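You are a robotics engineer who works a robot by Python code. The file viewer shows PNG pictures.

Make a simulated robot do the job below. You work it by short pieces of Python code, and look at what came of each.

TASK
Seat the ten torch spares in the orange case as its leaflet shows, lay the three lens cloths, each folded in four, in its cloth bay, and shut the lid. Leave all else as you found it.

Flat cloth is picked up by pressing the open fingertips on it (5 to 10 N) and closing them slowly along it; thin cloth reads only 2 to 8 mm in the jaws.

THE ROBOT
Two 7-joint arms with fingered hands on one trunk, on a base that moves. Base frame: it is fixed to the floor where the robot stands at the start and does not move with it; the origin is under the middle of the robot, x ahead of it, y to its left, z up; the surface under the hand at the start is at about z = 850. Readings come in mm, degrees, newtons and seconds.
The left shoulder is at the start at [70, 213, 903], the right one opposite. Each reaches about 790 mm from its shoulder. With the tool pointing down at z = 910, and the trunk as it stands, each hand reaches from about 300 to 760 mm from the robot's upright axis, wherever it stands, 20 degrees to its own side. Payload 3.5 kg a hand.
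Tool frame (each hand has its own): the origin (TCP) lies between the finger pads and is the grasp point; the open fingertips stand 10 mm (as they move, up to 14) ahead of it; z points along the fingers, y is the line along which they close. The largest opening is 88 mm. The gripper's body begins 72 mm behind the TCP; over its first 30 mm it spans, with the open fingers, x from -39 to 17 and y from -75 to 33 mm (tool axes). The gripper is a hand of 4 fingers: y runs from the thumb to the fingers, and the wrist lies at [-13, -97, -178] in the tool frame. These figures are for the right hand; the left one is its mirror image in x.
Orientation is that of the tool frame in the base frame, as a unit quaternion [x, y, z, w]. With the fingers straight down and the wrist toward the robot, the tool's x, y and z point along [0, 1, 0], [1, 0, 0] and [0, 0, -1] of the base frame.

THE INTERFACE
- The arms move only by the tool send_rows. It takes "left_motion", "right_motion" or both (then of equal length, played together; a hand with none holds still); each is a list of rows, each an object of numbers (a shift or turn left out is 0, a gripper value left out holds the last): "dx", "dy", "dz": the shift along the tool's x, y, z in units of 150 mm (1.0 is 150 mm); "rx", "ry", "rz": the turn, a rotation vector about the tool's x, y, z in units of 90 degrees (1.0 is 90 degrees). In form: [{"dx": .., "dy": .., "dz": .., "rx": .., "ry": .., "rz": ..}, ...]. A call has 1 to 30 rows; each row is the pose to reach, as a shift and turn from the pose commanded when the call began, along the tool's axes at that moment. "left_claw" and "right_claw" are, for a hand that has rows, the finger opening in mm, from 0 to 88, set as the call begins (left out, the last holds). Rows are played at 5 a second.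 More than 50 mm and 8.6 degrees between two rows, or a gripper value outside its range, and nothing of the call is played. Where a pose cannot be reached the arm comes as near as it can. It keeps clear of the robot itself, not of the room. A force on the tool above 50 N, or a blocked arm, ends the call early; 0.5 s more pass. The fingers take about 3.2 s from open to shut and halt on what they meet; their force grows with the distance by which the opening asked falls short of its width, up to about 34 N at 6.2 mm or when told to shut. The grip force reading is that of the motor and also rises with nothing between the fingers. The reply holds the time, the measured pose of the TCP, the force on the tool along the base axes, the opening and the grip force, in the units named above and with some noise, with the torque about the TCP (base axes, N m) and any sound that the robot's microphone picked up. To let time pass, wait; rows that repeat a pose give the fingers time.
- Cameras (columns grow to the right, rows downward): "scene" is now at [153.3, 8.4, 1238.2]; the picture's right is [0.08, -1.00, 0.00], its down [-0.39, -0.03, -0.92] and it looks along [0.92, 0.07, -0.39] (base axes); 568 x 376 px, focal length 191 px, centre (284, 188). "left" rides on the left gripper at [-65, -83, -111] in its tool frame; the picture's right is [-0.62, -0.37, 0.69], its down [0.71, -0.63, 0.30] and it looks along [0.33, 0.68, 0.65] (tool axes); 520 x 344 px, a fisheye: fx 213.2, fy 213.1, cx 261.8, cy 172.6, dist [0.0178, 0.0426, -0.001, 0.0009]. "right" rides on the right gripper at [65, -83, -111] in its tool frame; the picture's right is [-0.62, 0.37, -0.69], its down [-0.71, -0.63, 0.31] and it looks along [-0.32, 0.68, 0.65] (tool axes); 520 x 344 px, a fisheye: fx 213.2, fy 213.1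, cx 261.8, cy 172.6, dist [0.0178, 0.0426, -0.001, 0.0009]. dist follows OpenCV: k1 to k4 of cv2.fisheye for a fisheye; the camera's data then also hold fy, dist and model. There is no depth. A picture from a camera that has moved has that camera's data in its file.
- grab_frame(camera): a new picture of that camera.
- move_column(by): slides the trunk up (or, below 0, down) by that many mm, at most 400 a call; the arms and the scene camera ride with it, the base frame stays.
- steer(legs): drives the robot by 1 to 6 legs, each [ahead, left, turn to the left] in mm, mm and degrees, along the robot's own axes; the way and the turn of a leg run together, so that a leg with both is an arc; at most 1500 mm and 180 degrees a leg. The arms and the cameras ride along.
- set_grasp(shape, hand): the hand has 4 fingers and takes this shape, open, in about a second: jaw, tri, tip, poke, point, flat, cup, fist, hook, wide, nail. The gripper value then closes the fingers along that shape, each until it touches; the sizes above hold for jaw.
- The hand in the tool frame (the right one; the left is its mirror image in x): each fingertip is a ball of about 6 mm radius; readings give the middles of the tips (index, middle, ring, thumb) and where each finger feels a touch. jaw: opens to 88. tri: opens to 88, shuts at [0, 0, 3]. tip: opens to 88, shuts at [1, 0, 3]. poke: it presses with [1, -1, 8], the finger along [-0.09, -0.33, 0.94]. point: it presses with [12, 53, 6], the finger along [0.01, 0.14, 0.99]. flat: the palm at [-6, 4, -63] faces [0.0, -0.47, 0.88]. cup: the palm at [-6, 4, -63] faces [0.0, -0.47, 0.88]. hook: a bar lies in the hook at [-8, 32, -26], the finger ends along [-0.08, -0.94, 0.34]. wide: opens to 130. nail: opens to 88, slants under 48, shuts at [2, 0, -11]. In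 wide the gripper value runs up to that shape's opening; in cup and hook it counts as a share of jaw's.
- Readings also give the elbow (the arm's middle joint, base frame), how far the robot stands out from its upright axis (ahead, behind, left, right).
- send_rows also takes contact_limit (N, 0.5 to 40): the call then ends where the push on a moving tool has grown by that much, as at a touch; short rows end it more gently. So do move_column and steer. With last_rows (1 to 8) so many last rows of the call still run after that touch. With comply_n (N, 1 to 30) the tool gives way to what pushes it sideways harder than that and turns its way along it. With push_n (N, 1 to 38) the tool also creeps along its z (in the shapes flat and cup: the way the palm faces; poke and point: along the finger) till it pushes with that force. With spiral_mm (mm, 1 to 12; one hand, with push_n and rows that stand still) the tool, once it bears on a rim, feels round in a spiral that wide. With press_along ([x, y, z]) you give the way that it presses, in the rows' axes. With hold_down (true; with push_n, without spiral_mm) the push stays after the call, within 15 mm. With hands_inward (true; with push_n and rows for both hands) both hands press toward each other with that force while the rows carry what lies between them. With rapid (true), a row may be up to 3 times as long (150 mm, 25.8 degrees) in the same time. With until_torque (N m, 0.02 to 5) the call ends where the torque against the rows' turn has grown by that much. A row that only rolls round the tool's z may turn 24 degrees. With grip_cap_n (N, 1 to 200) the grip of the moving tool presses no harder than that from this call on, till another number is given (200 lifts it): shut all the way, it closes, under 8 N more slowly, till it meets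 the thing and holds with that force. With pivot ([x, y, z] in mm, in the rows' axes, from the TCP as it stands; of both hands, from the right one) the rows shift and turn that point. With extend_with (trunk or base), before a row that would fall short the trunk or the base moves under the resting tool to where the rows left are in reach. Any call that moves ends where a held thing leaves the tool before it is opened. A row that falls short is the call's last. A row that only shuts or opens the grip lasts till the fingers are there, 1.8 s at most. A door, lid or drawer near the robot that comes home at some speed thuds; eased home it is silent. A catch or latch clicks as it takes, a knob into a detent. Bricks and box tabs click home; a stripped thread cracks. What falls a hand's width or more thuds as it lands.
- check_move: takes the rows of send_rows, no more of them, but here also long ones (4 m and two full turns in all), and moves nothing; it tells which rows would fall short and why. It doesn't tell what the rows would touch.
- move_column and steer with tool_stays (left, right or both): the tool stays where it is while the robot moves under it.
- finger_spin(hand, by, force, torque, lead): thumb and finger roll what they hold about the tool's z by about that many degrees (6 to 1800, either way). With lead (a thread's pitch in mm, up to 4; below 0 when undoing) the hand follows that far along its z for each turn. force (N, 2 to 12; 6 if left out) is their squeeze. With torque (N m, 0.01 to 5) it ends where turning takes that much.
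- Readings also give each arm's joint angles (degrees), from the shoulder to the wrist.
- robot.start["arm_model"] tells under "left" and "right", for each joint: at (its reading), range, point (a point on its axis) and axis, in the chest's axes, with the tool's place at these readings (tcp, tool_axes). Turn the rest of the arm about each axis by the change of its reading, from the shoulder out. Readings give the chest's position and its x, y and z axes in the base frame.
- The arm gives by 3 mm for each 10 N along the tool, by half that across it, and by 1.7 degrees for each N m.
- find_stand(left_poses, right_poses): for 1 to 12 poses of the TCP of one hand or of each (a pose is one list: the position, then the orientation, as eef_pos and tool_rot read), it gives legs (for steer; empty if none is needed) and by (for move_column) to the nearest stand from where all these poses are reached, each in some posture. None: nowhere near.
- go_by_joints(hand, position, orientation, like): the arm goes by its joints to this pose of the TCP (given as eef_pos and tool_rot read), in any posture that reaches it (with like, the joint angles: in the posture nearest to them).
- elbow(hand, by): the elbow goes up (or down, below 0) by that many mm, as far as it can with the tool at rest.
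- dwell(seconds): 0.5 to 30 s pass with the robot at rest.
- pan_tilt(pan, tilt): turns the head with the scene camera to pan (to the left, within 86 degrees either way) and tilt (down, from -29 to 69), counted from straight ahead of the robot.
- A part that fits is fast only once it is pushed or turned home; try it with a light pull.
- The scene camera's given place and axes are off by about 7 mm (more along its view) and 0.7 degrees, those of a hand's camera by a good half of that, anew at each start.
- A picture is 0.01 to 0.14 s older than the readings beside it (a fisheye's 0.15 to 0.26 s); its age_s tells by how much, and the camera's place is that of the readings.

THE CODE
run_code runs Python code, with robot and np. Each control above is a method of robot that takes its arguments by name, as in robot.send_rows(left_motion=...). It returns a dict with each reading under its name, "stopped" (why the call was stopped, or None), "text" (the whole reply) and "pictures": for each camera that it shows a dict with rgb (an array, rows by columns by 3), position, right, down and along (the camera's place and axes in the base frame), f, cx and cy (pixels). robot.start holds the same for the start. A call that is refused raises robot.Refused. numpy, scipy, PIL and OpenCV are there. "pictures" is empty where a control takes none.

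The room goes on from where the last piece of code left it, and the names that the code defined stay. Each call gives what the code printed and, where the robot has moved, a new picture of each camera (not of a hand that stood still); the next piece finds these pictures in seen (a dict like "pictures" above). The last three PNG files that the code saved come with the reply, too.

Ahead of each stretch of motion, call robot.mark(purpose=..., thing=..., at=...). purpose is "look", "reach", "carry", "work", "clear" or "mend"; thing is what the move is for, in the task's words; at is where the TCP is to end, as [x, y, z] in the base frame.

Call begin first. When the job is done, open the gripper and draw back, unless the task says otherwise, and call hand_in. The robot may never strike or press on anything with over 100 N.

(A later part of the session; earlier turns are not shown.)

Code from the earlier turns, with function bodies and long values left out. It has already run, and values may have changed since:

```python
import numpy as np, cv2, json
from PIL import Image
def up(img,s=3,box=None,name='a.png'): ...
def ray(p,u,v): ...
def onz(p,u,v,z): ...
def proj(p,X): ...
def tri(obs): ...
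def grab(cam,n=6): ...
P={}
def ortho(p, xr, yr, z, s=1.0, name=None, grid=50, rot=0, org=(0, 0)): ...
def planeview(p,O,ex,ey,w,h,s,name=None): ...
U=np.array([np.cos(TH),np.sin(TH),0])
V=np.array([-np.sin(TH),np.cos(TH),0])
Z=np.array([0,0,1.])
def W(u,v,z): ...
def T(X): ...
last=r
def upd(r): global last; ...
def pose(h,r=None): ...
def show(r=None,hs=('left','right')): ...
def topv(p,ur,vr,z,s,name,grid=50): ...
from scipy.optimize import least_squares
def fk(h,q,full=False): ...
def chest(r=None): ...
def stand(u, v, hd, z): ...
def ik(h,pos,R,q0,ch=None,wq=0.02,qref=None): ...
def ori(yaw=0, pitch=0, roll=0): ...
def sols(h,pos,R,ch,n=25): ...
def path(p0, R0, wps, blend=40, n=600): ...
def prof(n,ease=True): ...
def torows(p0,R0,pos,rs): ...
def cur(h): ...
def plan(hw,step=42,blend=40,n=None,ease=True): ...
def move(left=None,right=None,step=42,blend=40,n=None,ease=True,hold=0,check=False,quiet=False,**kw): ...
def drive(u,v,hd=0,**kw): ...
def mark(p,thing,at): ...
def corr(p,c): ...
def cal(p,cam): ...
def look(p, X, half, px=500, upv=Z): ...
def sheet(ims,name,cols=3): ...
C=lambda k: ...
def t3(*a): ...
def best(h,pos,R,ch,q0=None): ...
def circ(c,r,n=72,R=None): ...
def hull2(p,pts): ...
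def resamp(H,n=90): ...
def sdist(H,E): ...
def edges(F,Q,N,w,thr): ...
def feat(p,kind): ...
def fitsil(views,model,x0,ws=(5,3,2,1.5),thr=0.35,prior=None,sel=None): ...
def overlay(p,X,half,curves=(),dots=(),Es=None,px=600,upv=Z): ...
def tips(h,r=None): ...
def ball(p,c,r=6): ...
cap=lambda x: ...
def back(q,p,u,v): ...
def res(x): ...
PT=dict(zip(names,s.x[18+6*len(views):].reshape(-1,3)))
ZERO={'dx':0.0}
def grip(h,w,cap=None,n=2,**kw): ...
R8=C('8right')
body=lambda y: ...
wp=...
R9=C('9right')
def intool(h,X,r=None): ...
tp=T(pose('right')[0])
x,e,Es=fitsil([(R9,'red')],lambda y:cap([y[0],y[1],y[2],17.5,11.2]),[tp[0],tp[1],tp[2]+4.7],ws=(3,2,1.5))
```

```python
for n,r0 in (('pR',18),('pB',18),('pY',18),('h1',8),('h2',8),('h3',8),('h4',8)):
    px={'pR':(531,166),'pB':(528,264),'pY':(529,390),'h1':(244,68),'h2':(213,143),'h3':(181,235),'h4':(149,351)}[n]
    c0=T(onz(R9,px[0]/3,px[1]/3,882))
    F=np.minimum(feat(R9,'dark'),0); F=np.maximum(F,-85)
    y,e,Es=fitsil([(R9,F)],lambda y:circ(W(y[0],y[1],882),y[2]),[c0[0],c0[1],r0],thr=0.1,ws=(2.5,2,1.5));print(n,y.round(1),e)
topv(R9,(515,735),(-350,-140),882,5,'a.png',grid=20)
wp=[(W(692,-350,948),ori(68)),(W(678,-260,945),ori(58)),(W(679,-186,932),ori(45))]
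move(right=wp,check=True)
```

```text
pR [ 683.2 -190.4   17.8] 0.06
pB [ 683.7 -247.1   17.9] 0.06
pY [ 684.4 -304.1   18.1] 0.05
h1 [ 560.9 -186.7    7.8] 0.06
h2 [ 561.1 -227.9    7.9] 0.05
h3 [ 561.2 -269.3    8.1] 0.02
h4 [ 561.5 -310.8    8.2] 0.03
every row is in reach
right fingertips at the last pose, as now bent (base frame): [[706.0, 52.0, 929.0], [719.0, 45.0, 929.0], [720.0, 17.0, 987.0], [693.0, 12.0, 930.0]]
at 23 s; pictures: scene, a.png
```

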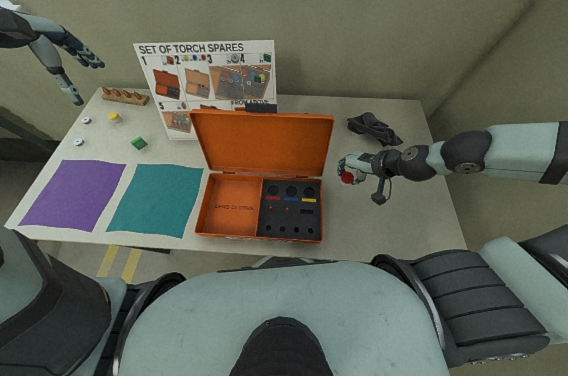

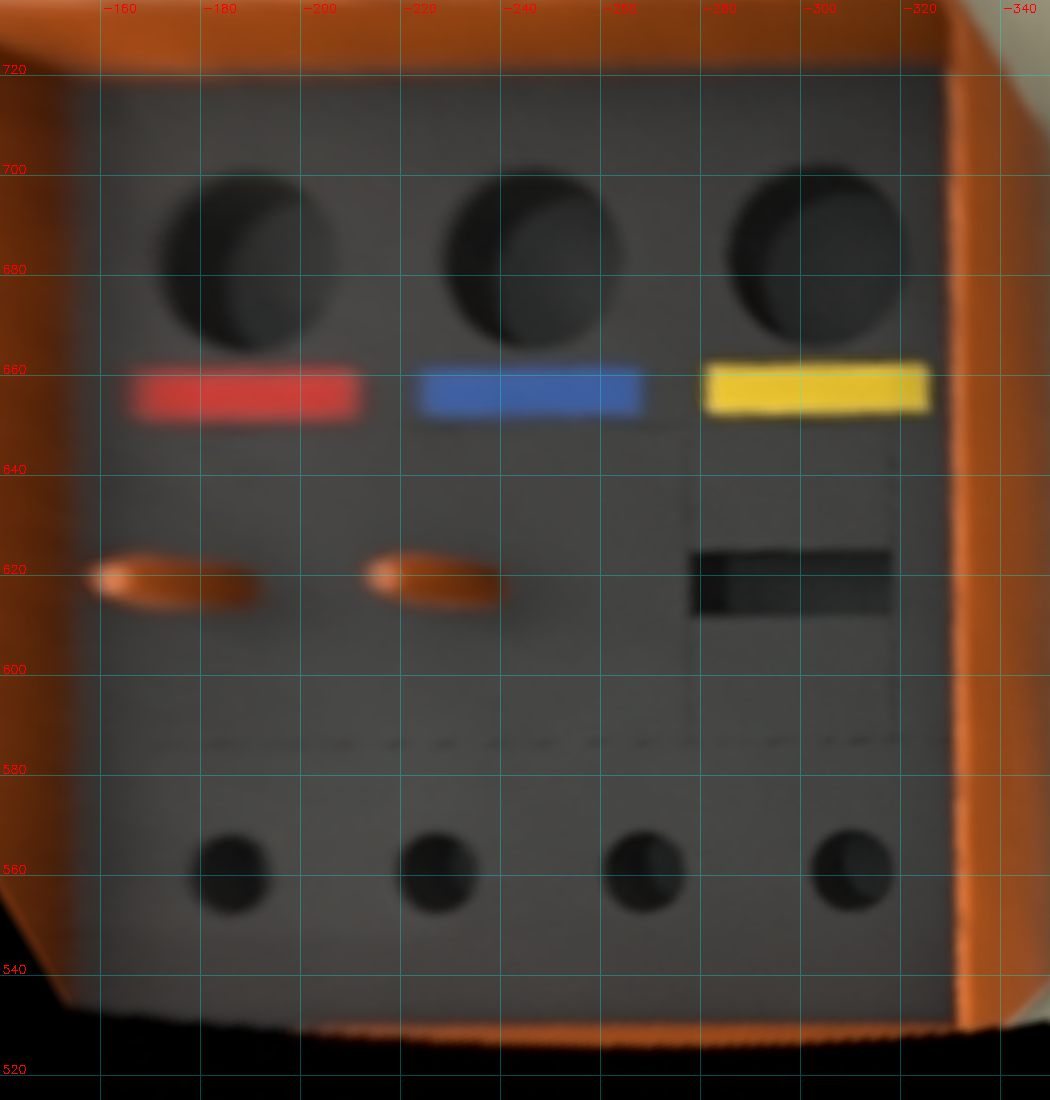

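```python
def go(left=None,right=None,**kw):
    ck={k:v for k,v in kw.items() if k in('step','blend','n','ease')}
    import io,contextlib
    with contextlib.redirect_stdout(io.StringIO()): t=move(left,right,check=True,**ck)
    if 'every row is in reach' not in t: raise RuntimeError(t)
    return move(left,right,**kw)
wp=[(W(692,-350,948),ori(68)),(W(678,-260,945),ori(58)),(W(681,-187,930),ori(45))]
go(right=wp)
P['10right']=grab('right',6); R10=C('10right')
def holes(p,guess,r0,z=881,ws=(4,2.5,1.5),occ=None):
    F=np.maximum(feat(p,'dark'),-85); out={}
    for n,c in guess.items():
        y,e,Es=fitsil([(p,F)],lambda y:circ(W(y[0],y[1],z),y[2]),[c[0],c[1],r0],thr=0.1,ws=ws,sel=occ);print(n,y.round(1),e,len(Es[0])); out[n]=(y,Es[0])
    return out
up(P['10right']['rgb'],3,None,'r.png')
topv(R10,(595,735),(-330,-140),881,6,'a.png',grid=20)
```

```text
t 25.5 stopped: None base [375.9, -143.8, 26.7] chest z 1182.9
right uvz [ 680.6 -185.8  929.9] q [0.234, 0.972, -0.002, 0.002] F [-0.2, 0.0, -0.4] M [0.01, -0.02, -0.01] w 28.8 g 12.0 J [131.6, 1.0, 43.9, 133.2, 26.4, 29.7, -9.8] elb [ 644.9 -400.  1364. ]
  > right_touch: [[6.6, 16.7, 4.1], [-6.6, 17.2, 3.3], -, [1.2, -17.3, 3.0]]
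  > right joints allow a turn about the tool's z of: [20.0, -150.0]
at 26 s; pictures: scene, right, r.png, a.png
```

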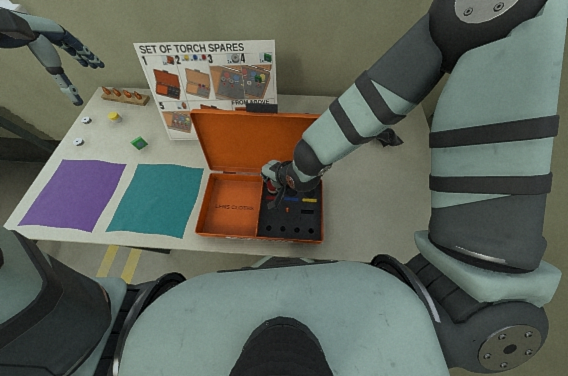

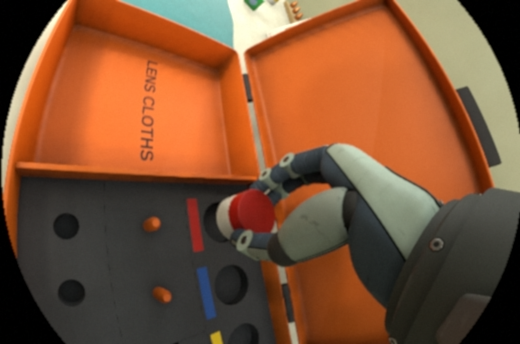

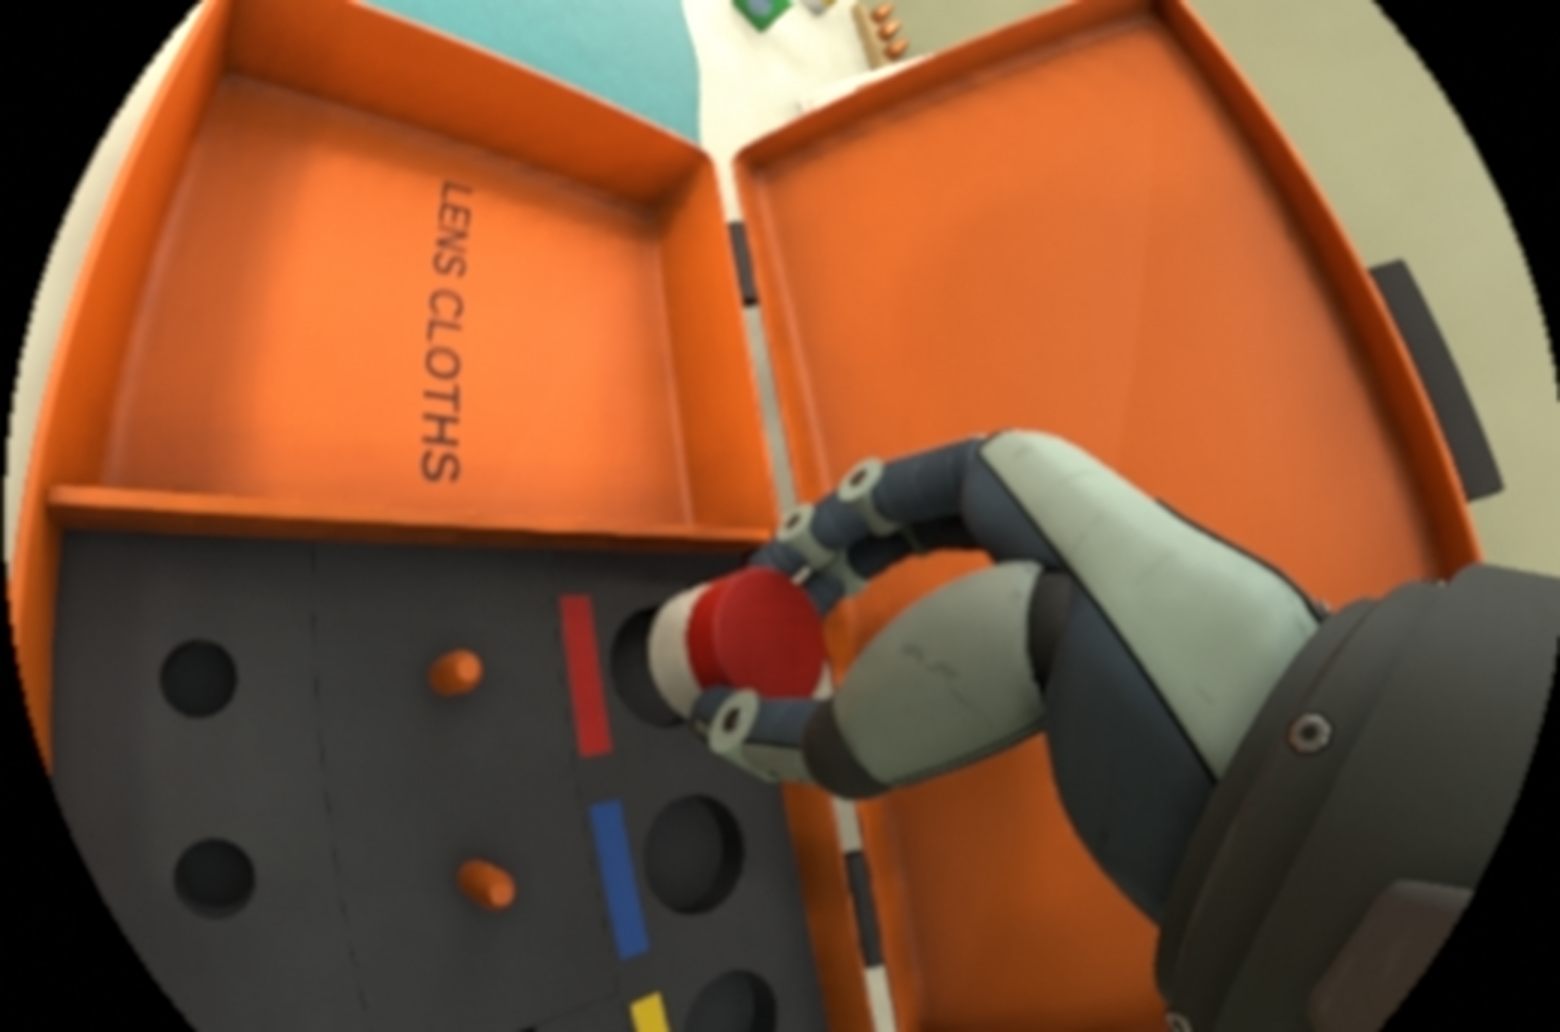

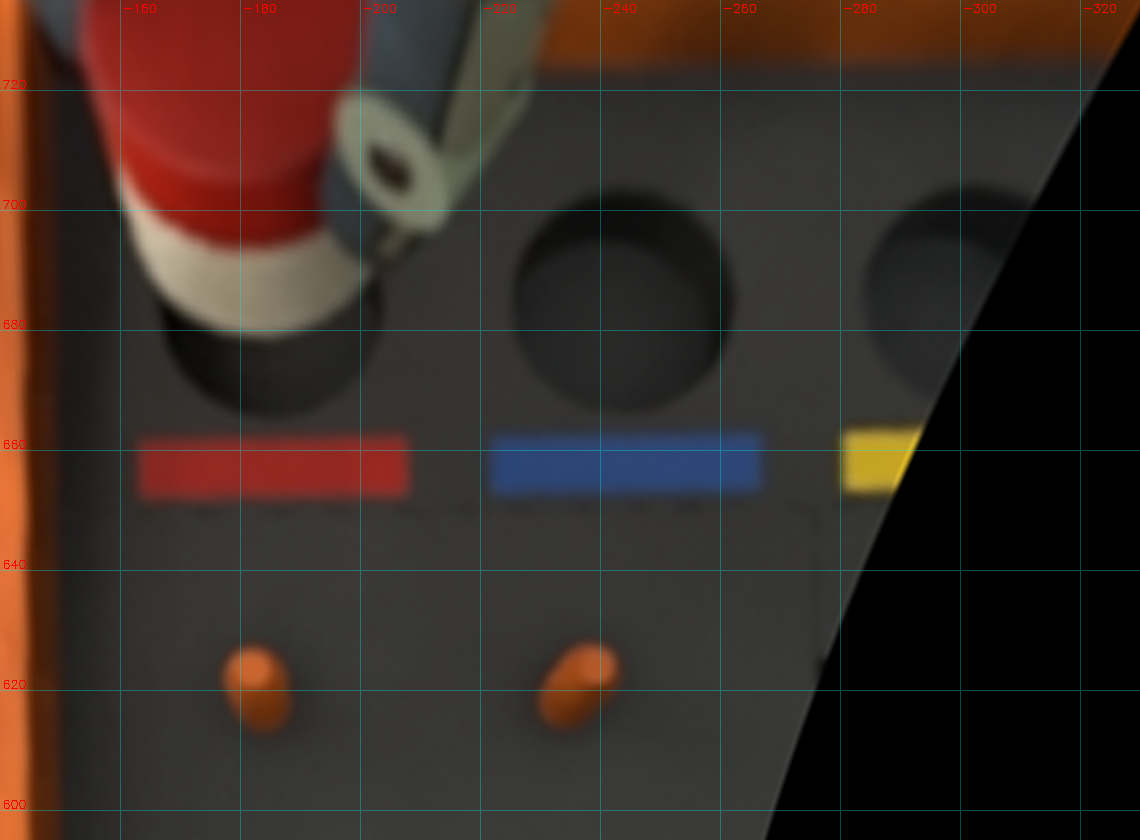

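```python
def topv(p,ur,vr,z,s,name,grid=50,curves=(),dots=()):
    us=ur[1]-(np.arange(int((ur[1]-ur[0])*s))+.5)/s; vs=vr[1]-(np.arange(int((vr[1]-vr[0])*s))+.5)/s
    A,B=np.meshgrid(us,vs,indexing='ij'); Wd=A[...,None]*U+B[...,None]*V+z*Z
    uv=(proj(p,Wd)-.5).astype(np.float32); im=cv2.remap(p['rgb'],uv[...,0],uv[...,1],cv2.INTER_CUBIC)
    if p.get('model')!='fisheye': im[((Wd-p['position'])@p['along'])<=0]=0
    im=np.ascontiguousarray(im)
    if grid:
        ov=im.copy(); gu=np.arange(np.ceil(ur[0]/grid)*grid,ur[1],grid); gv=np.arange(np.ceil(vr[0]/grid)*grid,vr[1],grid)
        for a in gu: r_=int(round((ur[1]-a)*s-.5)); cv2.line(ov,(0,r_),(im.shape[1],r_),(0,255,255),1)
        for b in gv: c_=int(round((vr[1]-b)*s-.5)); cv2.line(ov,(c_,0),(c_,im.shape[0]),(0,255,255),1)
        im=cv2.addWeighted(ov,0.3,im,0.7,0)
        for a in gu: cv2.putText(im,str(int(a)),(2,int((ur[1]-a)*s)-2),0,0.45,(255,40,40),1)
        for b in gv: cv2.putText(im,str(int(b)),(int((vr[1]-b)*s)+2,12),0,0.45,(255,40,40),1)
    def px(X):
        X=np.atleast_2d(X); o=p['position']; X=o+(X-o)*((z-o[2])/(X[:,2]-o[2]))[:,None]
        return np.stack([(vr[1]-X@V)*s-.5,(ur[1]-X@U)*s-.5],-1)
    for c in curves: cv2.polylines(im,[np.round(px(c)*16).astype(np.int32)],True,(0,255,0),1,cv2.LINE_AA,4)
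    for d in dots: cv2.drawMarker(im,tuple(np.round(px(d)[0]).astype(int).tolist()),(255,0,255),cv2.MARKER_CROSS,12,1)
    if name: Image.fromarray(im).save(name)
    return im
def rect(cu,cv,a,b,n=10):
    c=np.array([[-1,-1],[1,-1],[1,1],[-1,1],[-1,-1]])*[a/2,b/2]+[cu,cv]
    return np.vstack([np.linspace(c[i],c[i+1],n,endpoint=False) for i in range(4)])
def c2(cu,cv,r,n=48): a=np.linspace(0,2*np.pi,n,endpoint=False); return np.stack([cu+r*np.cos(a),cv+r*np.sin(a)],-1)
LAY=dict(rp=18.3,rh=8.2,hu=-125.,hv=0.,hs=42.,su=-27.5,sa=10.,sb=45.,lu=-67.,lv=-52.,la=13.5,lb=41.5)
def shapes(L):
    S={'pR':c2(0,58,L['rp']),'pB':c2(0,0,L['rp']),'pY':c2(0,-58,L['rp']),'slot':rect(L['lu'],L['lv'],L['la'],L['lb'])}
    for i in range(4): S['h%d'%(i+1)]=c2(L['hu'],L['hv']+(1.5-i)*L['hs'],L['rh'])
    for n,v in(('sR',58),('sB',0),('sY',-58)): S[n]=rect(L['su'],v,L['sa'],L['sb'])
    return S
def f2w(x,Q,dz=0):
    Q=np.atleast_2d(Q); a=np.radians(x[3]); u=x[0]+np.cos(a)*Q[:,0]-np.sin(a)*Q[:,1]; v=x[1]+np.sin(a)*Q[:,0]+np.cos(a)*Q[:,1]
    z=x[2]+dz+0*u
    if len(x)>4: z=z+np.radians(x[4])*(Q[:,0]+60)+np.radians(x[5])*Q[:,1]
    return u[:,None]*U+v[:,None]*V+z[:,None]*Z
def foam_edges(p,x,use,w):
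    I=p['rgb'].astype(float); Y=I@[.3,.59,.11]; sat=I.max(-1)-I.min(-1); S=shapes(LAY); out={}
    ok_px=((sat<22)&(Y<110)&(Y>6)).astype(np.uint8); ok_px=cv2.erode(ok_px,np.ones((3,3),np.uint8))
    for n in use:
        Q,N=resamp(hull2(p,f2w(x,S[n])),60)
        ins=(Q[:,0]>4)&(Q[:,0]<I.shape[1]-4)&(Q[:,1]>4)&(Q[:,1]<I.shape[0]-4)
        if ins.sum()<10: continue
        F={'sR':I[...,0],'sB':I[...,2],'sY':I[...,0]}.get(n,-np.minimum(Y,90))
        E=edges(F,Q[ins],N[ins],w,0.5 if n[0]=='s' and n!='slot' else 0.08)
        if n[0]!='s' or n=='slot': E=E[ok_px[E[:,1].astype(int).clip(0,I.shape[0]-1),E[:,0].astype(int).clip(0,I.shape[1]-1)]>0]
        if len(E)>5: out[n]=E
    return out
def foamfit(p,x0,use,ws=(5,3,2,1.5),verbose=True):
    x=np.r_[x0[:4],0,0].astype(float); S=shapes(LAY)
    for w in ws:
        Es=foam_edges(p,x,use,w)
        f=lambda y:np.r_[np.concatenate([sdist(hull2(p,f2w(y,S[n])),E) for n,E in Es.items()]),y[4:]*0.8]
        s_=least_squares(f,x,loss='cauchy',f_scale=0.3); x=s_.x
    if verbose: print('foam',x.round(2),'med',np.median(abs(s_.fun)).round(2),{n:len(E) for n,E in Es.items()})
    return x,Es
ALL=list(shapes(LAY))
x9,E9=foamfit(R9,[685,-244,878.5,0.3],ALL); x10,E10=foamfit(R10,[684.5,-243.7,882,0.3],['pR','pB','pY','h1','h2','sR','sB'])
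keys=list(LAY)
def f(y):
    L=dict(zip(keys,y[12:])); S=shapes(L)
    return np.r_[np.concatenate([sdist(hull2(p,f2w(xx,S[n])),E) for p,xx,Es in((R9,y[:6],E9),(R10,y[6:12],E10)) for n,E in Es.items()]),y[4:6]*.8,y[10:12]*.8]
for it in range(2):
    s_=least_squares(f,np.r_[x9,x10,list(LAY.values())],loss='cauchy',f_scale=0.3); LAY=dict(zip(keys,s_.x[12:].round(2).tolist()))
    x9,E9=foamfit(R9,s_.x[:6],ALL,(2,1.5)); x10,E10=foamfit(R10,s_.x[6:12],['pR','pB','pY','h1','h2','sR','sB'],(2,1.5))
print(LAY)
tp=T(pose('right')[0])
x,e,Es=fitsil([(R10,'red')],lambda y:cap([y[0],y[1],y[2],17.5,11.2]),[tp[0],tp[1],tp[2]+4.7],ws=(3,2,1.5));print(x,e,intool('right',W(*x)))
Fb=np.minimum(feat(R10,'bright'),120)
xb,e,Eb=fitsil([(R10,R10['rgb'][...,1].astype(float))],lambda y:np.vstack([circ(W(y[0],y[1],tp[2]-25.3),y[2]),circ(W(y[0],y[1],tp[2]-7),y[2])]),[tp[0],tp[1],17],ws=(2,1.5),sel=lambda E:(E[:,0]<229)&(E[:,1]<236));print('body',xb,e)
print('pocket',T(f2w(x10,[0,58])[0]))
topv(R10,(540,735),(-330,-140),882,6,'a.png',grid=20,curves=[f2w(x10,s) for s in shapes(LAY).values()]+[circ(W(xb[0],xb[1],tp[2]-25.3),xb[2])])
```

```text
foam [ 6.8550e+02 -2.4440e+02  8.7883e+02  5.5000e-01  1.3000e-01 -9.0000e-02] med 0.14 {'pR': 57, 'pB': 60, 'pY': 60, 'slot': 60, 'h1': 60, 'h2': 60, 'h3': 60, 'h4': 60, 'sR': 60, 'sB': 60, 'sY': 60}
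foam [ 6.8533e+02 -2.4437e+02  8.8210e+02  6.3000e-01 -9.7000e-01 -4.3000e-01] med 0.17 {'pR': 35, 'pB': 60, 'pY': 28, 'h1': 60, 'h2': 60, 'sR': 60, 'sB': 60}
foam [ 6.8498e+02 -2.4479e+02  8.7954e+02  4.1000e-01 -5.0000e-02 -4.1000e-01] med 0.08 {'pR': 57, 'pB': 60, 'pY': 60, 'slot': 60, 'h1': 60, 'h2': 60, 'h3': 60, 'h4': 60, 'sR': 60, 'sB': 60, 'sY': 60}
foam [ 6.8449e+02 -2.4404e+02  8.8237e+02  5.0000e-01 -3.3000e-01 -4.9000e-01] med 0.11 {'pR': 35, 'pB': 60, 'pY': 28, 'h1': 60, 'h2': 60, 'sR': 60, 'sB': 60}
foam [ 6.8479e+02 -2.4495e+02  8.7984e+02  3.6000e-01 -1.3000e-01 -5.2000e-01] med 0.08 {'pR': 57, 'pB': 60, 'pY': 60, 'slot': 60, 'h1': 60, 'h2': 60, 'h3': 60, 'h4': 60, 'sR': 60, 'sB': 60, 'sY': 60}
foam [ 6.8416e+02 -2.4391e+02  8.8258e+02  4.4000e-01 -1.4000e-01 -5.2000e-01] med 0.09 {'pR': 35, 'pB': 60, 'pY': 27, 'h1': 60, 'h2': 60, 'sR': 60, 'sB': 60}
{'rp': 18.34, 'rh': 8.26, 'hu': -124.02, 'hv': -1.06, 'hs': 42.12, 'su': -26.88, 'sa': 9.6, 'sb': 44.7, 'lu': -66.06, 'lv': -52.27, 'la': 13.16, 'lb': 41.01}
[ 680.72164574 -185.70186711  934.27651632] 0.07 [-0.    0.15 -4.38]
body [ 682.47577049 -185.49926262   18.19244414] 0.05
pocket [ 683.7 -185.9  881.9]
at 26 s; pictures: a.png
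```

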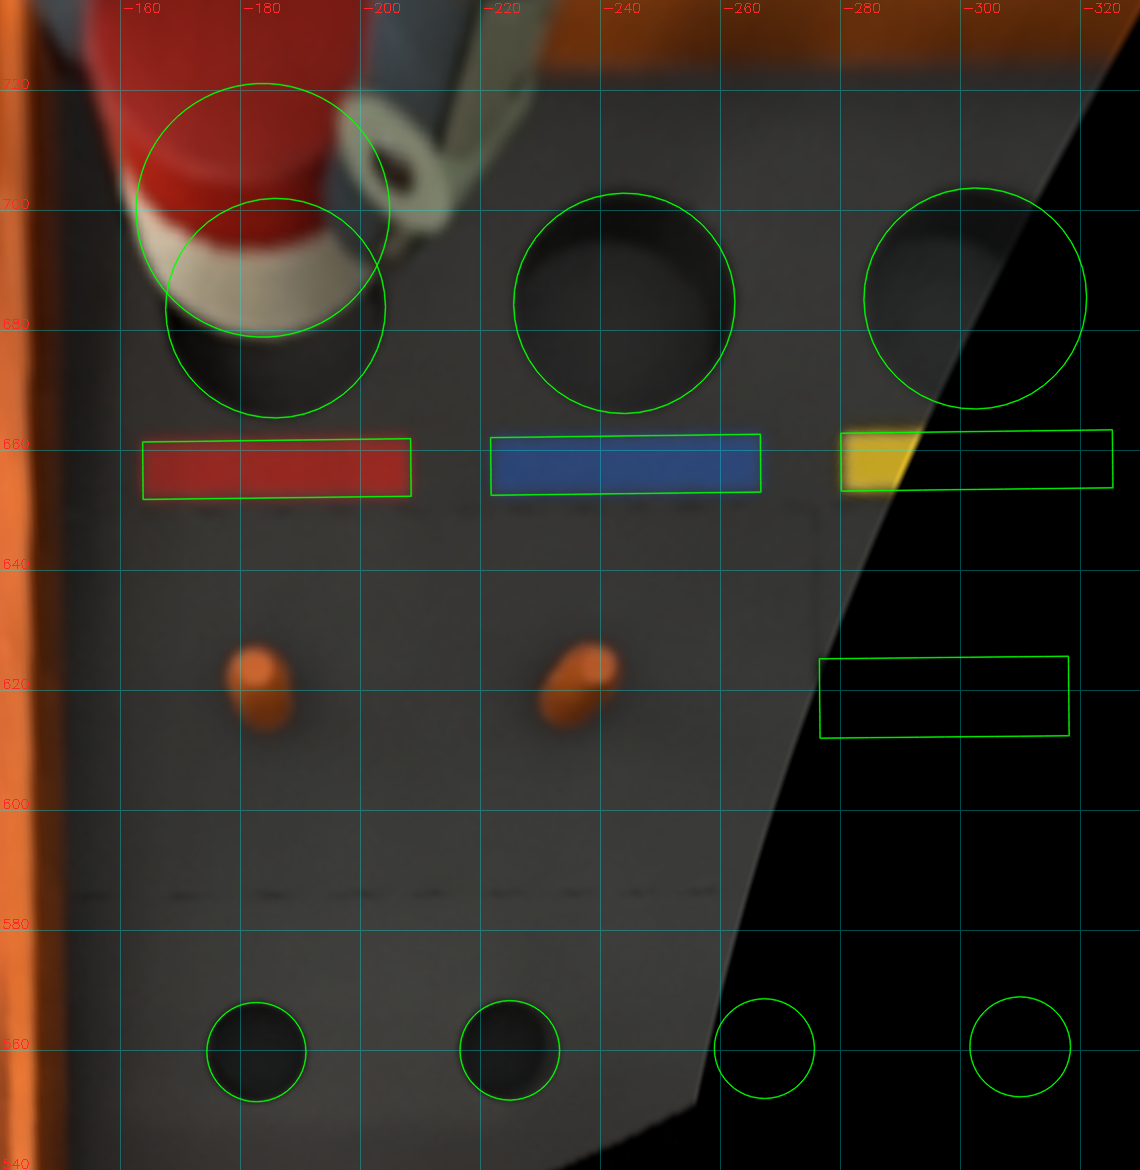

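```python
mark('carry','red torch spare',W(683.6,-186,895))
go(right=[(W(683.6,-186.1,914),ori(45)),(W(683.6,-186.1,891),ori(45))],step=5,blend=3,contact_limit=5)
```

```text
t 28.1 stopped: stopped in row 10 (right hand): the force on the tool changed by as much as was asked; the commanded pose now lies on the row's line, as far along as the tool got base [375.9, -143.8, 26.7] chest z 1182.9
right uvz [ 684.2 -186.9  895.2] q [0.238, 0.971, 0.0, -0.001] F [-0.3, 0.2, 0.6] M [0.02, 0.01, 0.0] w 28.8 g 12.1 J [124.7, -0.5, 40.3, 130.5, 24.0, 35.1, -13.0] elb [ 663.8 -390.3 1333. ]
  > right_touch: [[5.7, 17.6, 2.5], [-7.3, 16.2, 2.8], -, [1.2, -17.1, 2.4]]
  > right joints allow a turn about the tool's z of: [30.0, -150.0]
  > stopped in row 10 (right hand): the force on the tool changed by as much as was asked; the commanded pose now lies on the row's line, as far along as the tool got
at 28 s; pictures: scene, right
```

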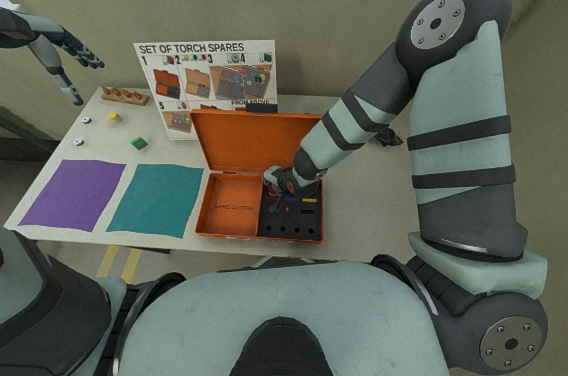

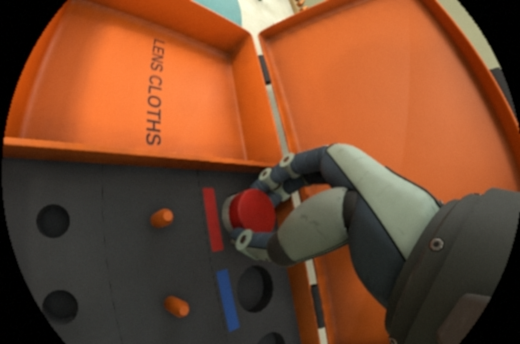

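```python
mark('work','red torch spare',W(684,-186.5,893))
r=upd(robot.send_rows(right_motion=[dict(ZERO)]*5,push_n=10)); show(r,('right',))
P['11right']=grab('right',4); R11=C('11right')
x11,E=foamfit(R11,x10,['pB','h1','h2','sR','sB'])
tp=T(pose('right')[0])
x,e,Es=fitsil([(R11,'red')],lambda y:cap([y[0],y[1],y[2],17.5,11.2]),[tp[0],tp[1],tp[2]+4.7],ws=(3,2,1.5));print(x,e,intool('right',W(*x)),T(f2w(x11,[0,58])[0]))
Image.fromarray(overlay(R11,W(*x)-15*Z,45,[f2w(x11,shapes(LAY)['pR'])],px=900)).save('a.png')
```

```text
t 29.3 stopped: None base [375.9, -143.8, 26.7] chest z 1182.9
right uvz [ 684.5 -186.5  894. ] q [0.239, 0.971, 0.003, -0.001] F [-0.4, -1.0, 9.4] M [0.02, 0.02, -0.03] w 29.5 g 11.9 J [124.3, -0.5, 40.1, 130.2, 23.7, 35.4, -13.3] elb [ 664.6 -390.6 1331.1]
  > right_touch: [[6.5, 17.1, 1.9], [-6.1, 16.4, 2.0], -, [1.2, -16.7, 2.0]]
  > right joints allow a turn about the tool's z of: [30.0, -150.0]
foam [ 6.8443e+02 -2.4365e+02  8.8236e+02  4.7000e-01 -2.0000e-01 -4.6000e-01] med 0.14 {'pB': 60, 'h1': 60, 'h2': 50, 'sR': 60, 'sB': 60}
[ 684.49237684 -186.19587056  899.13953811] 0.07 [ 0.26  0.27 -5.14] [ 684.  -185.7  881.7]
at 29 s; pictures: scene, a.png
```

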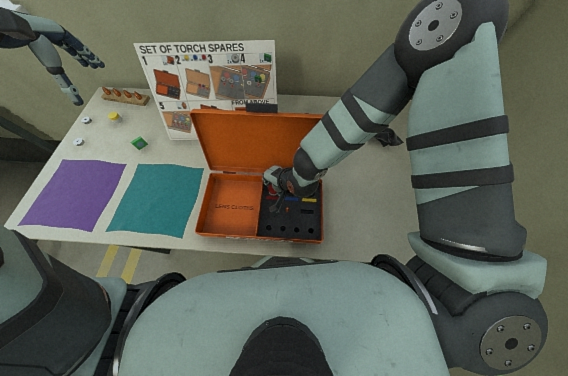

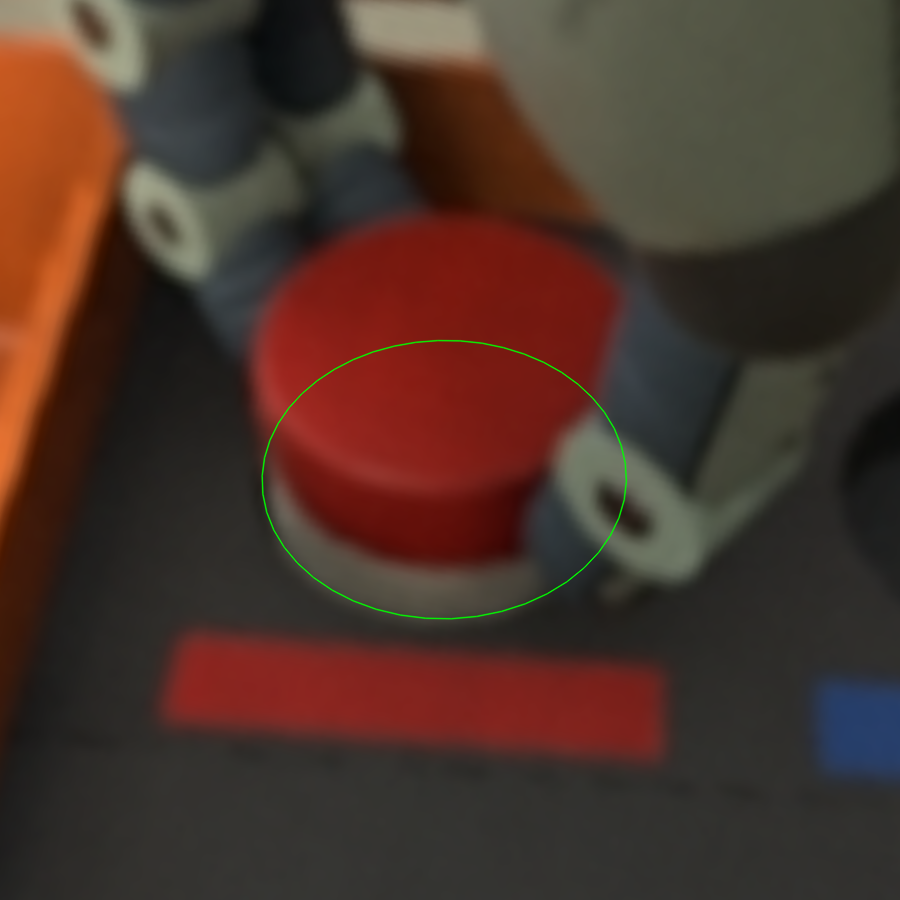

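```python
mark('work','red torch spare',W(684.5,-186.5,897))
r=upd(robot.send_rows(right_motion=[{'dz':-2/150},{'dz':-4/150},{'dz':-5.5/150},{'dz':-5.5/150},{'dz':-5.5/150}],contact_limit=14)); show(r,('right',))
p=cal(grab('right',3),'right')
xx,E=foamfit(p,x11,['pB','h1','h2','sR','sB'])
x,e,Es=fitsil([(p,'red')],lambda y:cap([y[0],y[1],y[2],17.5,11.2]),x,ws=(3,2,1.5));print(x,e,intool('right',W(*x)),T(f2w(xx,[0,58])[0]))
```

```text
t 30.5 stopped: None base [375.9, -143.7, 26.7] chest z 1182.9
right uvz [ 684.4 -186.8  895.1] q [0.238, 0.971, 0.001, -0.001] F [-0.5, 0.6, 0.3] M [0.02, 0.01, -0.01] w 29.3 g 12.0 J [124.7, -0.4, 40.2, 130.5, 23.9, 35.1, -13.1] elb [ 663.6 -390.3 1333. ]
  > right_touch: [[6.0, 16.6, 2.9], [-5.5, 16.7, 3.1], -, [0.5, -17.0, 2.4]]
  > right joints allow a turn about the tool's z of: [30.0, -150.0]
foam [ 6.8429e+02 -2.4358e+02  8.8249e+02  4.8000e-01 -1.7000e-01 -4.4000e-01] med 0.13 {'pB': 60, 'h1': 60, 'h2': 52, 'sR': 60, 'sB': 60}
[ 684.65472794 -186.10749569  899.2718897 ] 0.07 [ 0.34  0.69 -4.17] [ 683.8 -185.6  881.9]
at 31 s; pictures: scene
```

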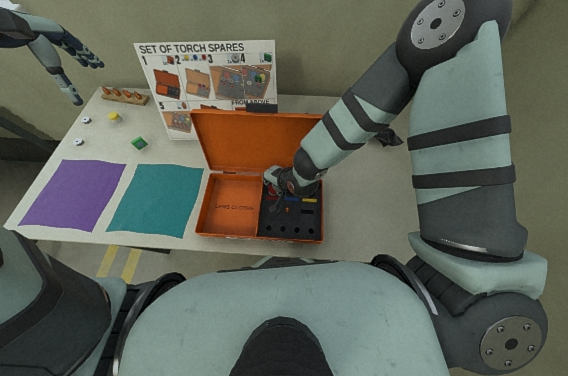

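```python
r=upd(robot.send_rows(right_motion=[{'dz':-1.2/150},{'dz':-2.2/150},{'dz':-2.2/150},{'dz':-2.2/150}])); show(r,('right',))
p=cal(grab('right',3),'right')
xx,E=foamfit(p,x11,['pB','h1','h2','sR','sB'])
x,e,Es=fitsil([(p,'red')],lambda y:cap([y[0],y[1],y[2],17.5,11.2]),x,ws=(3,2,1.5));print(x,e,intool('right',W(*x)),T(f2w(xx,[0,58])[0]))
```

```text
t 31.5 stopped: None base [375.9, -143.8, 26.7] chest z 1182.9
right uvz [ 684.3 -187.   897.7] q [0.238, 0.971, 0.001, -0.001] F [-0.2, 0.3, -0.6] M [0.06, -0.01, -0.01] w 29.3 g 11.8 J [125.2, -0.3, 40.5, 130.7, 24.0, 34.7, -12.8] elb [ 662.6 -390.9 1334.8]
  > right_touch: [[5.5, 17.0, 3.5], [-6.4, 17.1, 2.3], -, [1.4, -17.1, 2.1]]
  > right joints allow a turn about the tool's z of: [30.0, -150.0]
foam [ 6.8447e+02 -2.4377e+02  8.8268e+02  4.9000e-01 -1.5000e-01 -4.0000e-01] med 0.13 {'pB': 60, 'h1': 60, 'h2': 60, 'sR': 60, 'sB': 60}
[ 685.52254822 -186.3013297   901.00584384] 0.07 [-0.32  1.35 -3.3 ] [ 684.  -185.8  882.1]
at 31 s; pictures: scene
```

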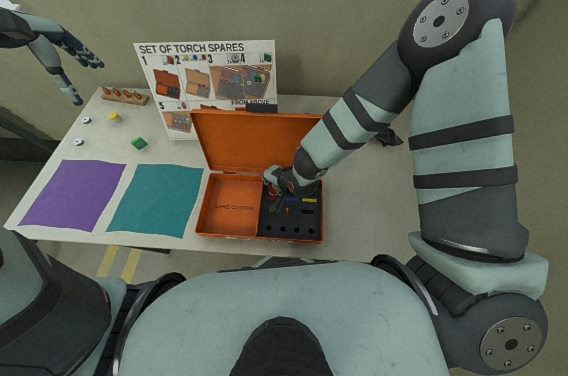

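```python
mark('work','red torch spare',W(684.3,-186.5,894))
r=upd(robot.send_rows(right_motion=[{'dz':3/150}]*5,push_n=14)); show(r,('right',))
mark('clear','red torch spare',W(680,-200,940))
r=upd(robot.send_rows(right_motion=[{'dz':-4/150},{'dz':-5/150},{'dz':-5/150}],right_claw=42)); show(r,('right',)); print(r['right_fingertips'])
wp=[(W(682,-189,930),ori(45)),(W(680,-260,946),ori(58)),(W(692,-350,948),ori(68)),(W(725,-415,950),ori(62)),(W(850,-430,960),ori(45)),(W(950,-400,960),ori(45)),(W(995,-305,945),ori(45))]
move(right=wp,check=True)
```

```text
t 32.6 stopped: None base [375.9, -143.8, 26.7] chest z 1183.2
right uvz [ 684.5 -185.9  892.2] q [0.239, 0.971, 0.004, -0.001] F [-0.8, -1.2, 13.8] M [-0.01, 0.0, -0.02] w 30.7 g 12.3 J [123.9, -0.7, 39.8, 129.9, 23.4, 35.7, -13.6] elb [ 666.4 -388.9 1328.9]
  > right_touch: [[5.9, 16.8, 2.8], [-5.8, 16.8, 2.1], -, [-0.2, -17.1, 1.9]]
  > right joints allow a turn about the tool's z of: [30.0, -150.0]
t 33.7 stopped: None base [375.9, -143.7, 26.7] chest z 1183.0
right uvz [ 684.1 -186.7  891.9] q [0.238, 0.971, 0.0, -0.001] F [-0.9, -0.8, 0.0] M [0.03, 0.0, 0.01] w 39.6 g 0.0 J [124.2, -0.8, 40.0, 130.2, 23.7, 35.4, -13.2] elb [ 665.2 -388.5 1330. ]
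  > right_touch: [-, [-10.8, 42.9, -10.1], -, -]
  > right joints allow a turn about the tool's z of: [30.0, -150.0]
[[8.3, 25.1, 2.7], [-6.9, 24.6, 3.6], [-20.8, -4.6, -55.1], [0.3, -27.4, 1.9]]
every row is in reach
right fingertips at the last pose, as now bent (base frame): [[1045.0, 38.0, 944.0], [1058.0, 30.0, 944.0], [1057.0, -2.0, 1001.0], [1028.0, -13.0, 944.0]]
at 34 s; pictures: scene, right
```

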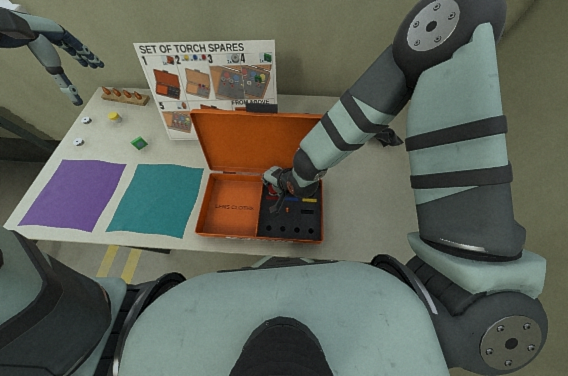

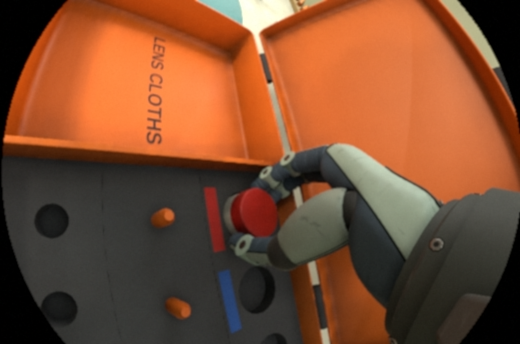

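```python
mark('reach','blue torch spare',W(975,-350,950))
go(right=[(W(683.5,-187.5,915),ori(45)),(W(676,-195,938),ori(47))],step=20,ease=False,quiet=True)
wp=[(W(680,-260,946),ori(58)),(W(692,-350,948),ori(68)),(W(725,-420,950),ori(62)),(W(850,-435,960),ori(48)),(W(945,-410,958),ori(45)),(W(975,-350,950),ori(45))]
go(right=wp,right_claw=56)
P['12right']=grab('right',4);P['12scene']=grab('scene',4)
up(P['12scene']['rgb'],3,None,'s.png')
print(fitsil([(C('12right'),'blue')],lambda y:cap([y[0],y[1],y[2],17.5,11.2]),[1010,-287,881])[:2])
def armpts(h,r=None):
    r=r or last; c,Rc=chest(r); return [T(c+Rc@p) for p in fk(h,r[h+'_joint angles'],True)[2]]
print(armpts('right'))
```

```text
t 38.1 stopped: None base [375.9, -143.7, 26.7] chest z 1182.1
right uvz [ 974.8 -351.1  948.7] q [0.237, 0.972, 0.001, 0.0] F [-0.1, -0.1, -0.2] M [0.02, 0.0, -0.01] w 53.5 g 0.0 J [116.8, 27.6, 30.4, 75.9, 10.4, -19.3, -60.1] elb [ 682.1 -533.8 1281.1]
  > right joints allow a turn about the tool's z of: [100.0, -50.0]
(array([1013.80690813, -282.1401143 ,  880.51720542]), 0.06)
[array([ 406.2, -384.6, 1182.1]), array([ 416.6, -451.3, 1182. ]), array([ 492.2, -481. , 1217.4]), array([ 683.6, -534.8, 1280.6]), array([ 861.9, -451. , 1175.3]), array([ 912.5, -430. , 1128. ]), array([ 936.1, -406.5, 1084.2])]
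at 38 s; pictures: scene, right, s.png
```

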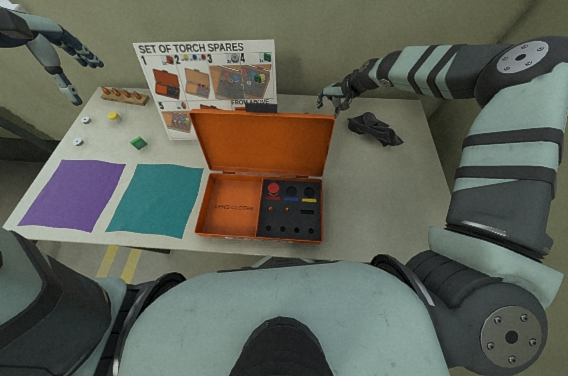

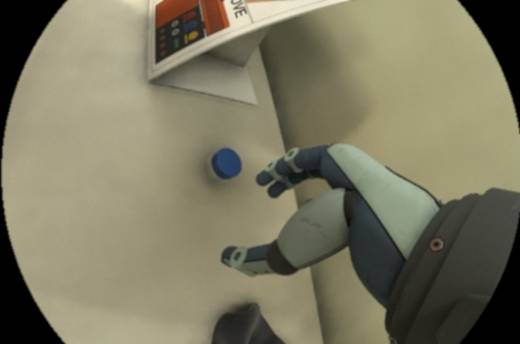

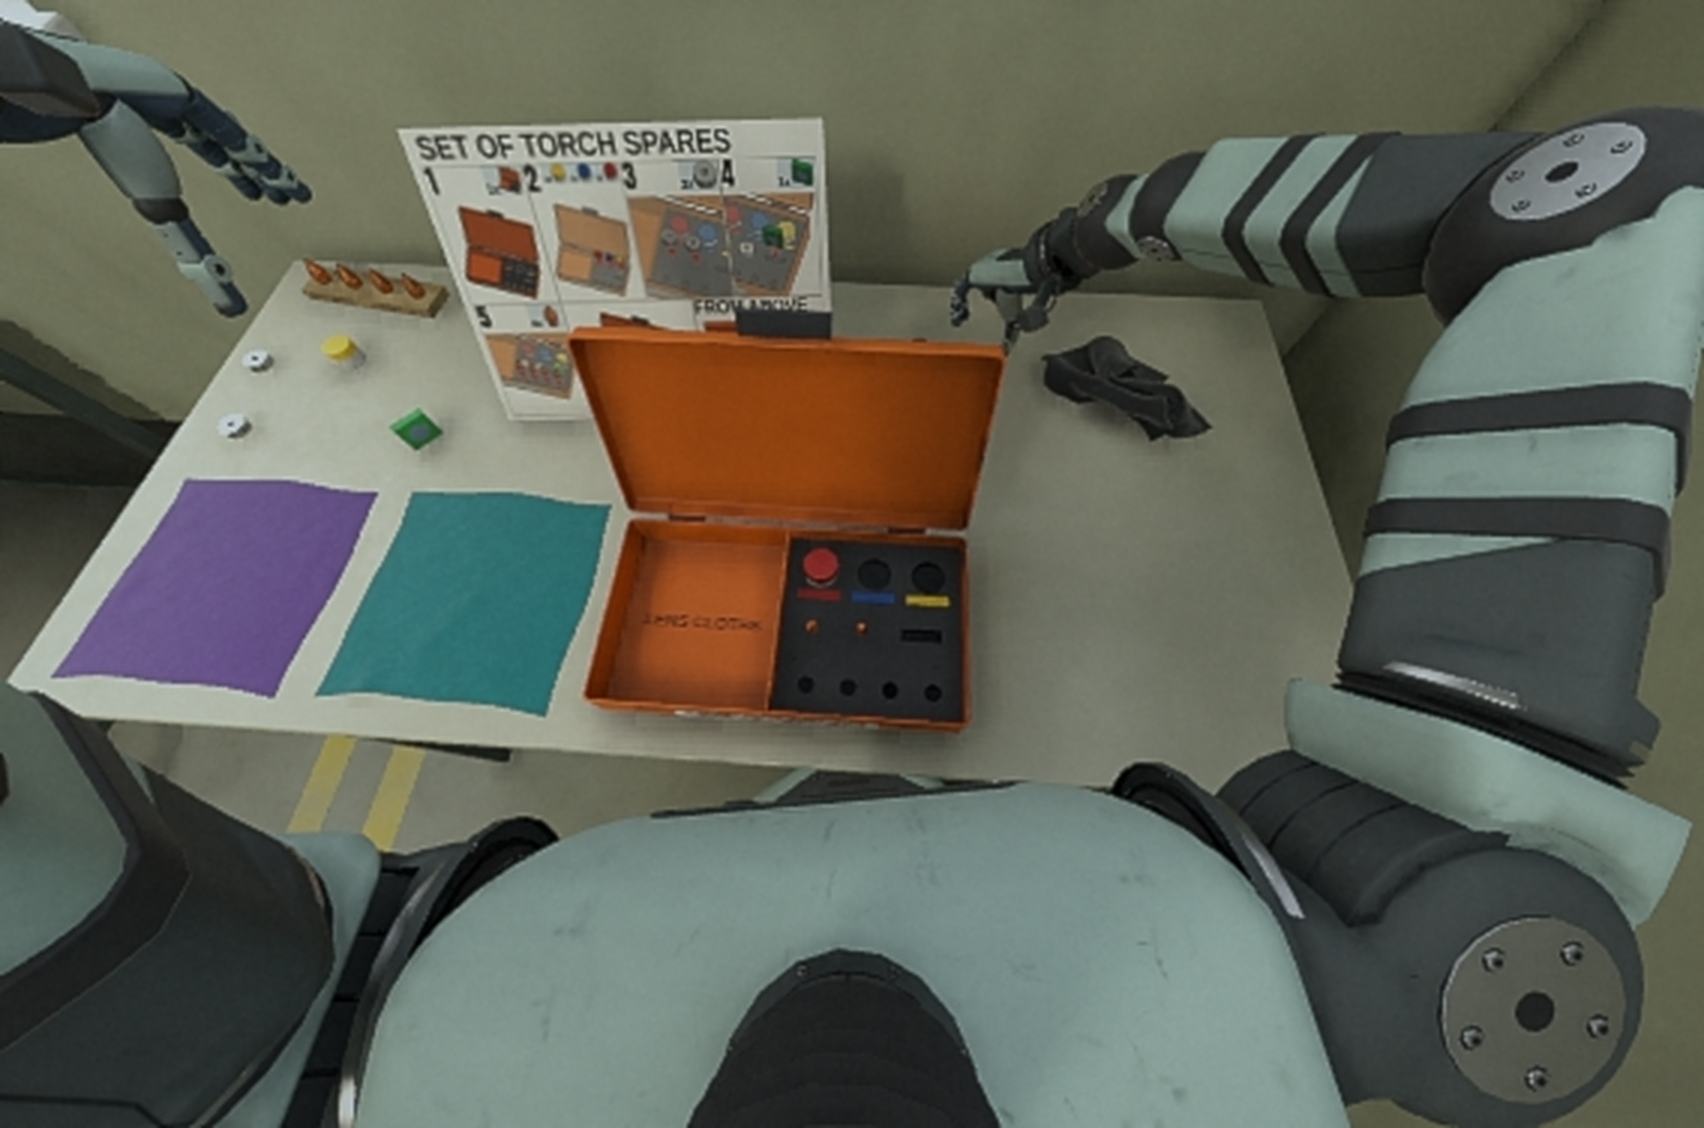

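```python
def segd(a,b,p):
    a,b,p=map(np.array,(a,b,p)); t=np.clip((p-a)@(b-a)/((b-a)@(b-a)),0,1); return np.linalg.norm(a+t*(b-a)-p)
for yaw in (45,55):
  q=np.array(last['right_joint angles'])
  for p in (W(1000,-300,930),W(1013.8,-282,905),W(1013.8,-282,876)):
    q,e,el=ik('right',p,ori(yaw),q,wq=0.01)
    c,Rc=chest(); A=[T(c+Rc@k) for k in fk('right',q,True)[2]]
    lid=[np.array([u,v,z]) for u,z in((803,1090),(825,1082)) for v in np.arange(-343,-200,10)]
    print(yaw,q,e,A[3],A[4],A[5],min(min(segd(A[3],A[4],l),segd(A[4],A[5],l)) for l in lid).round())
```

```text
45 [108.  18.  34.  62.  10. -22. -57.] 0.0 [ 704.2 -483.  1247.3] [ 886.7 -397.  1151.6] [ 939.8 -375.3 1107.4] 107.0
45 [102.  13.  34.  52.  10. -25. -56.] 0.0 [ 710.8 -456.5 1219. ] [ 898.7 -376.8 1128.1] [ 953.9 -357.5 1085.5] 88.0
45 [ 97.  12.  34.  49.   8. -24. -57.] 0.0 [ 712.9 -451.  1193.7] [ 897.8 -375.1 1093.7] [ 951.5 -354.9 1049.7] 67.0
55 [106.  17.  33.  56.   5. -31. -64.] 0.0 [ 706.7 -478.  1237.6] [ 897.7 -403.5 1148.8] [ 954.2 -380.2 1110.1] 115.0
55 [ 99.  13.  34.  45.   5. -34. -63.] 0.0 [ 712.3 -456.2 1203.7] [ 909.5 -390.6 1121.8] [ 968.4 -370.  1085.1] 94.0
55 [ 94.  12.  34.  40.   3. -34. -64.] 0.0 [ 713.1 -450.9 1178.3] [ 911.1 -393.  1092.6] [ 970.2 -372.8 1056.2] 81.0
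at 38 s; pictures: none, as the robot has not moved
```

```python
mark('reach','blue torch spare',W(1013.8,-282.1,876.5))
go(right=[(W(1013.8,-282.5,925),ori(55)),(W(1013.8,-282.1,876.5),ori(55))],step=25,blend=22)
p=cal(grab('right',3),'right')
x,e,Es=fitsil([(p,'blue')],lambda y:cap([y[0],y[1],y[2],17.5,11.2]),[1013.8,-282,881]);print(x,e,intool('right',W(*x)));print(armpts('right'))
```

```text
t 40.4 stopped: None base [375.9, -143.8, 26.7] chest z 1182.1
right uvz [1013.9 -281.9  877.4] q [0.151, 0.989, 0.0, 0.0] F [0.2, 0.0, 0.0] M [0.0, 0.03, 0.01] w 53.5 g 0.0 J [95.3, 12.2, 32.9, 42.8, 2.4, -33.0, -62.7] elb [ 711.3 -451.6 1185. ]
  > right joints allow a turn about the tool's z of: [80.0, -10.0]
[1012.16847064 -282.58354951  884.85608646] 0.07 [ 1.02 -1.55 -7.46]
[array([ 406.4, -384.3, 1182.2]), array([ 416.8, -451. , 1182.1]), array([ 504.8, -456.2, 1190. ]), array([ 713.3, -452.2, 1184.6]), array([ 908.3, -391.1, 1094.2]), array([ 966.3, -369.6, 1056.7]), array([ 985.3, -342.3, 1012.9])]
at 40 s; pictures: scene, right
```

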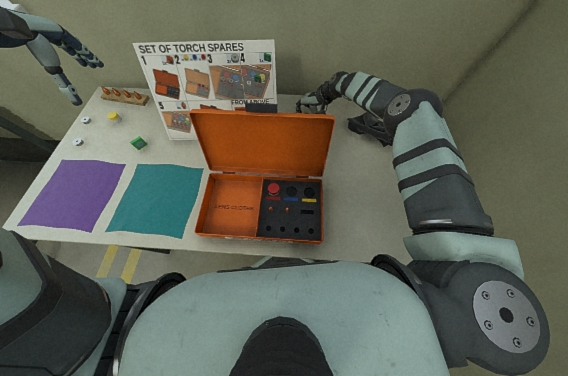

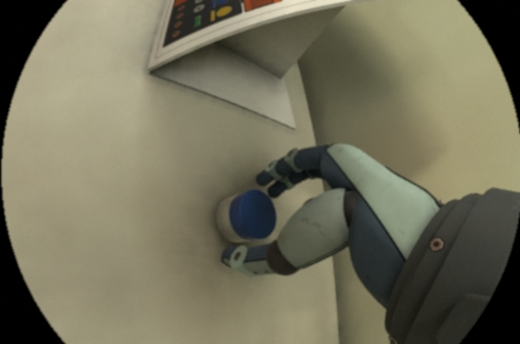

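```python
move(right=[(W(1012.8,-282.4,879.3),ori(55))],n=1,hold=4,right_claw=20,grip_cap_n=12); print(last['right_fingertips'])
p=cal(grab('right',3),'right')
x,e,Es=fitsil([(p,'blue')],lambda y:cap([y[0],y[1],y[2],17.5,11.2]),x,ws=(3,2,1.5));print(x,e,intool('right',W(*x)))
```

```text
t 41.9 stopped: None base [375.9, -143.8, 26.7] chest z 1182.1
right uvz [1012.5 -282.8  879.1] q [0.151, 0.989, 0.0, 0.0] F [0.1, -0.2, 0.0] M [0.02, 0.02, 0.0] w 31.2 g 11.8 J [95.9, 12.5, 32.8, 43.8, 2.5, -32.6, -62.7] elb [ 711.9 -454.  1188.2]
  > right_touch: [[7.3, 17.0, 2.9], [-5.8, 17.4, 2.0], -, [-1.3, -16.4, 1.8]]
  > right joints allow a turn about the tool's z of: [80.0, -10.0]
[[8.3, 21.3, 2.8], [-7.1, 21.4, 2.5], [-21.2, -6.6, -50.6], [-0.7, -20.3, 2.2]]
[1013.22957451 -282.08635145  884.24862995] 0.1 [-0.13  1.01 -5.15]
at 42 s; pictures: scene, right
```

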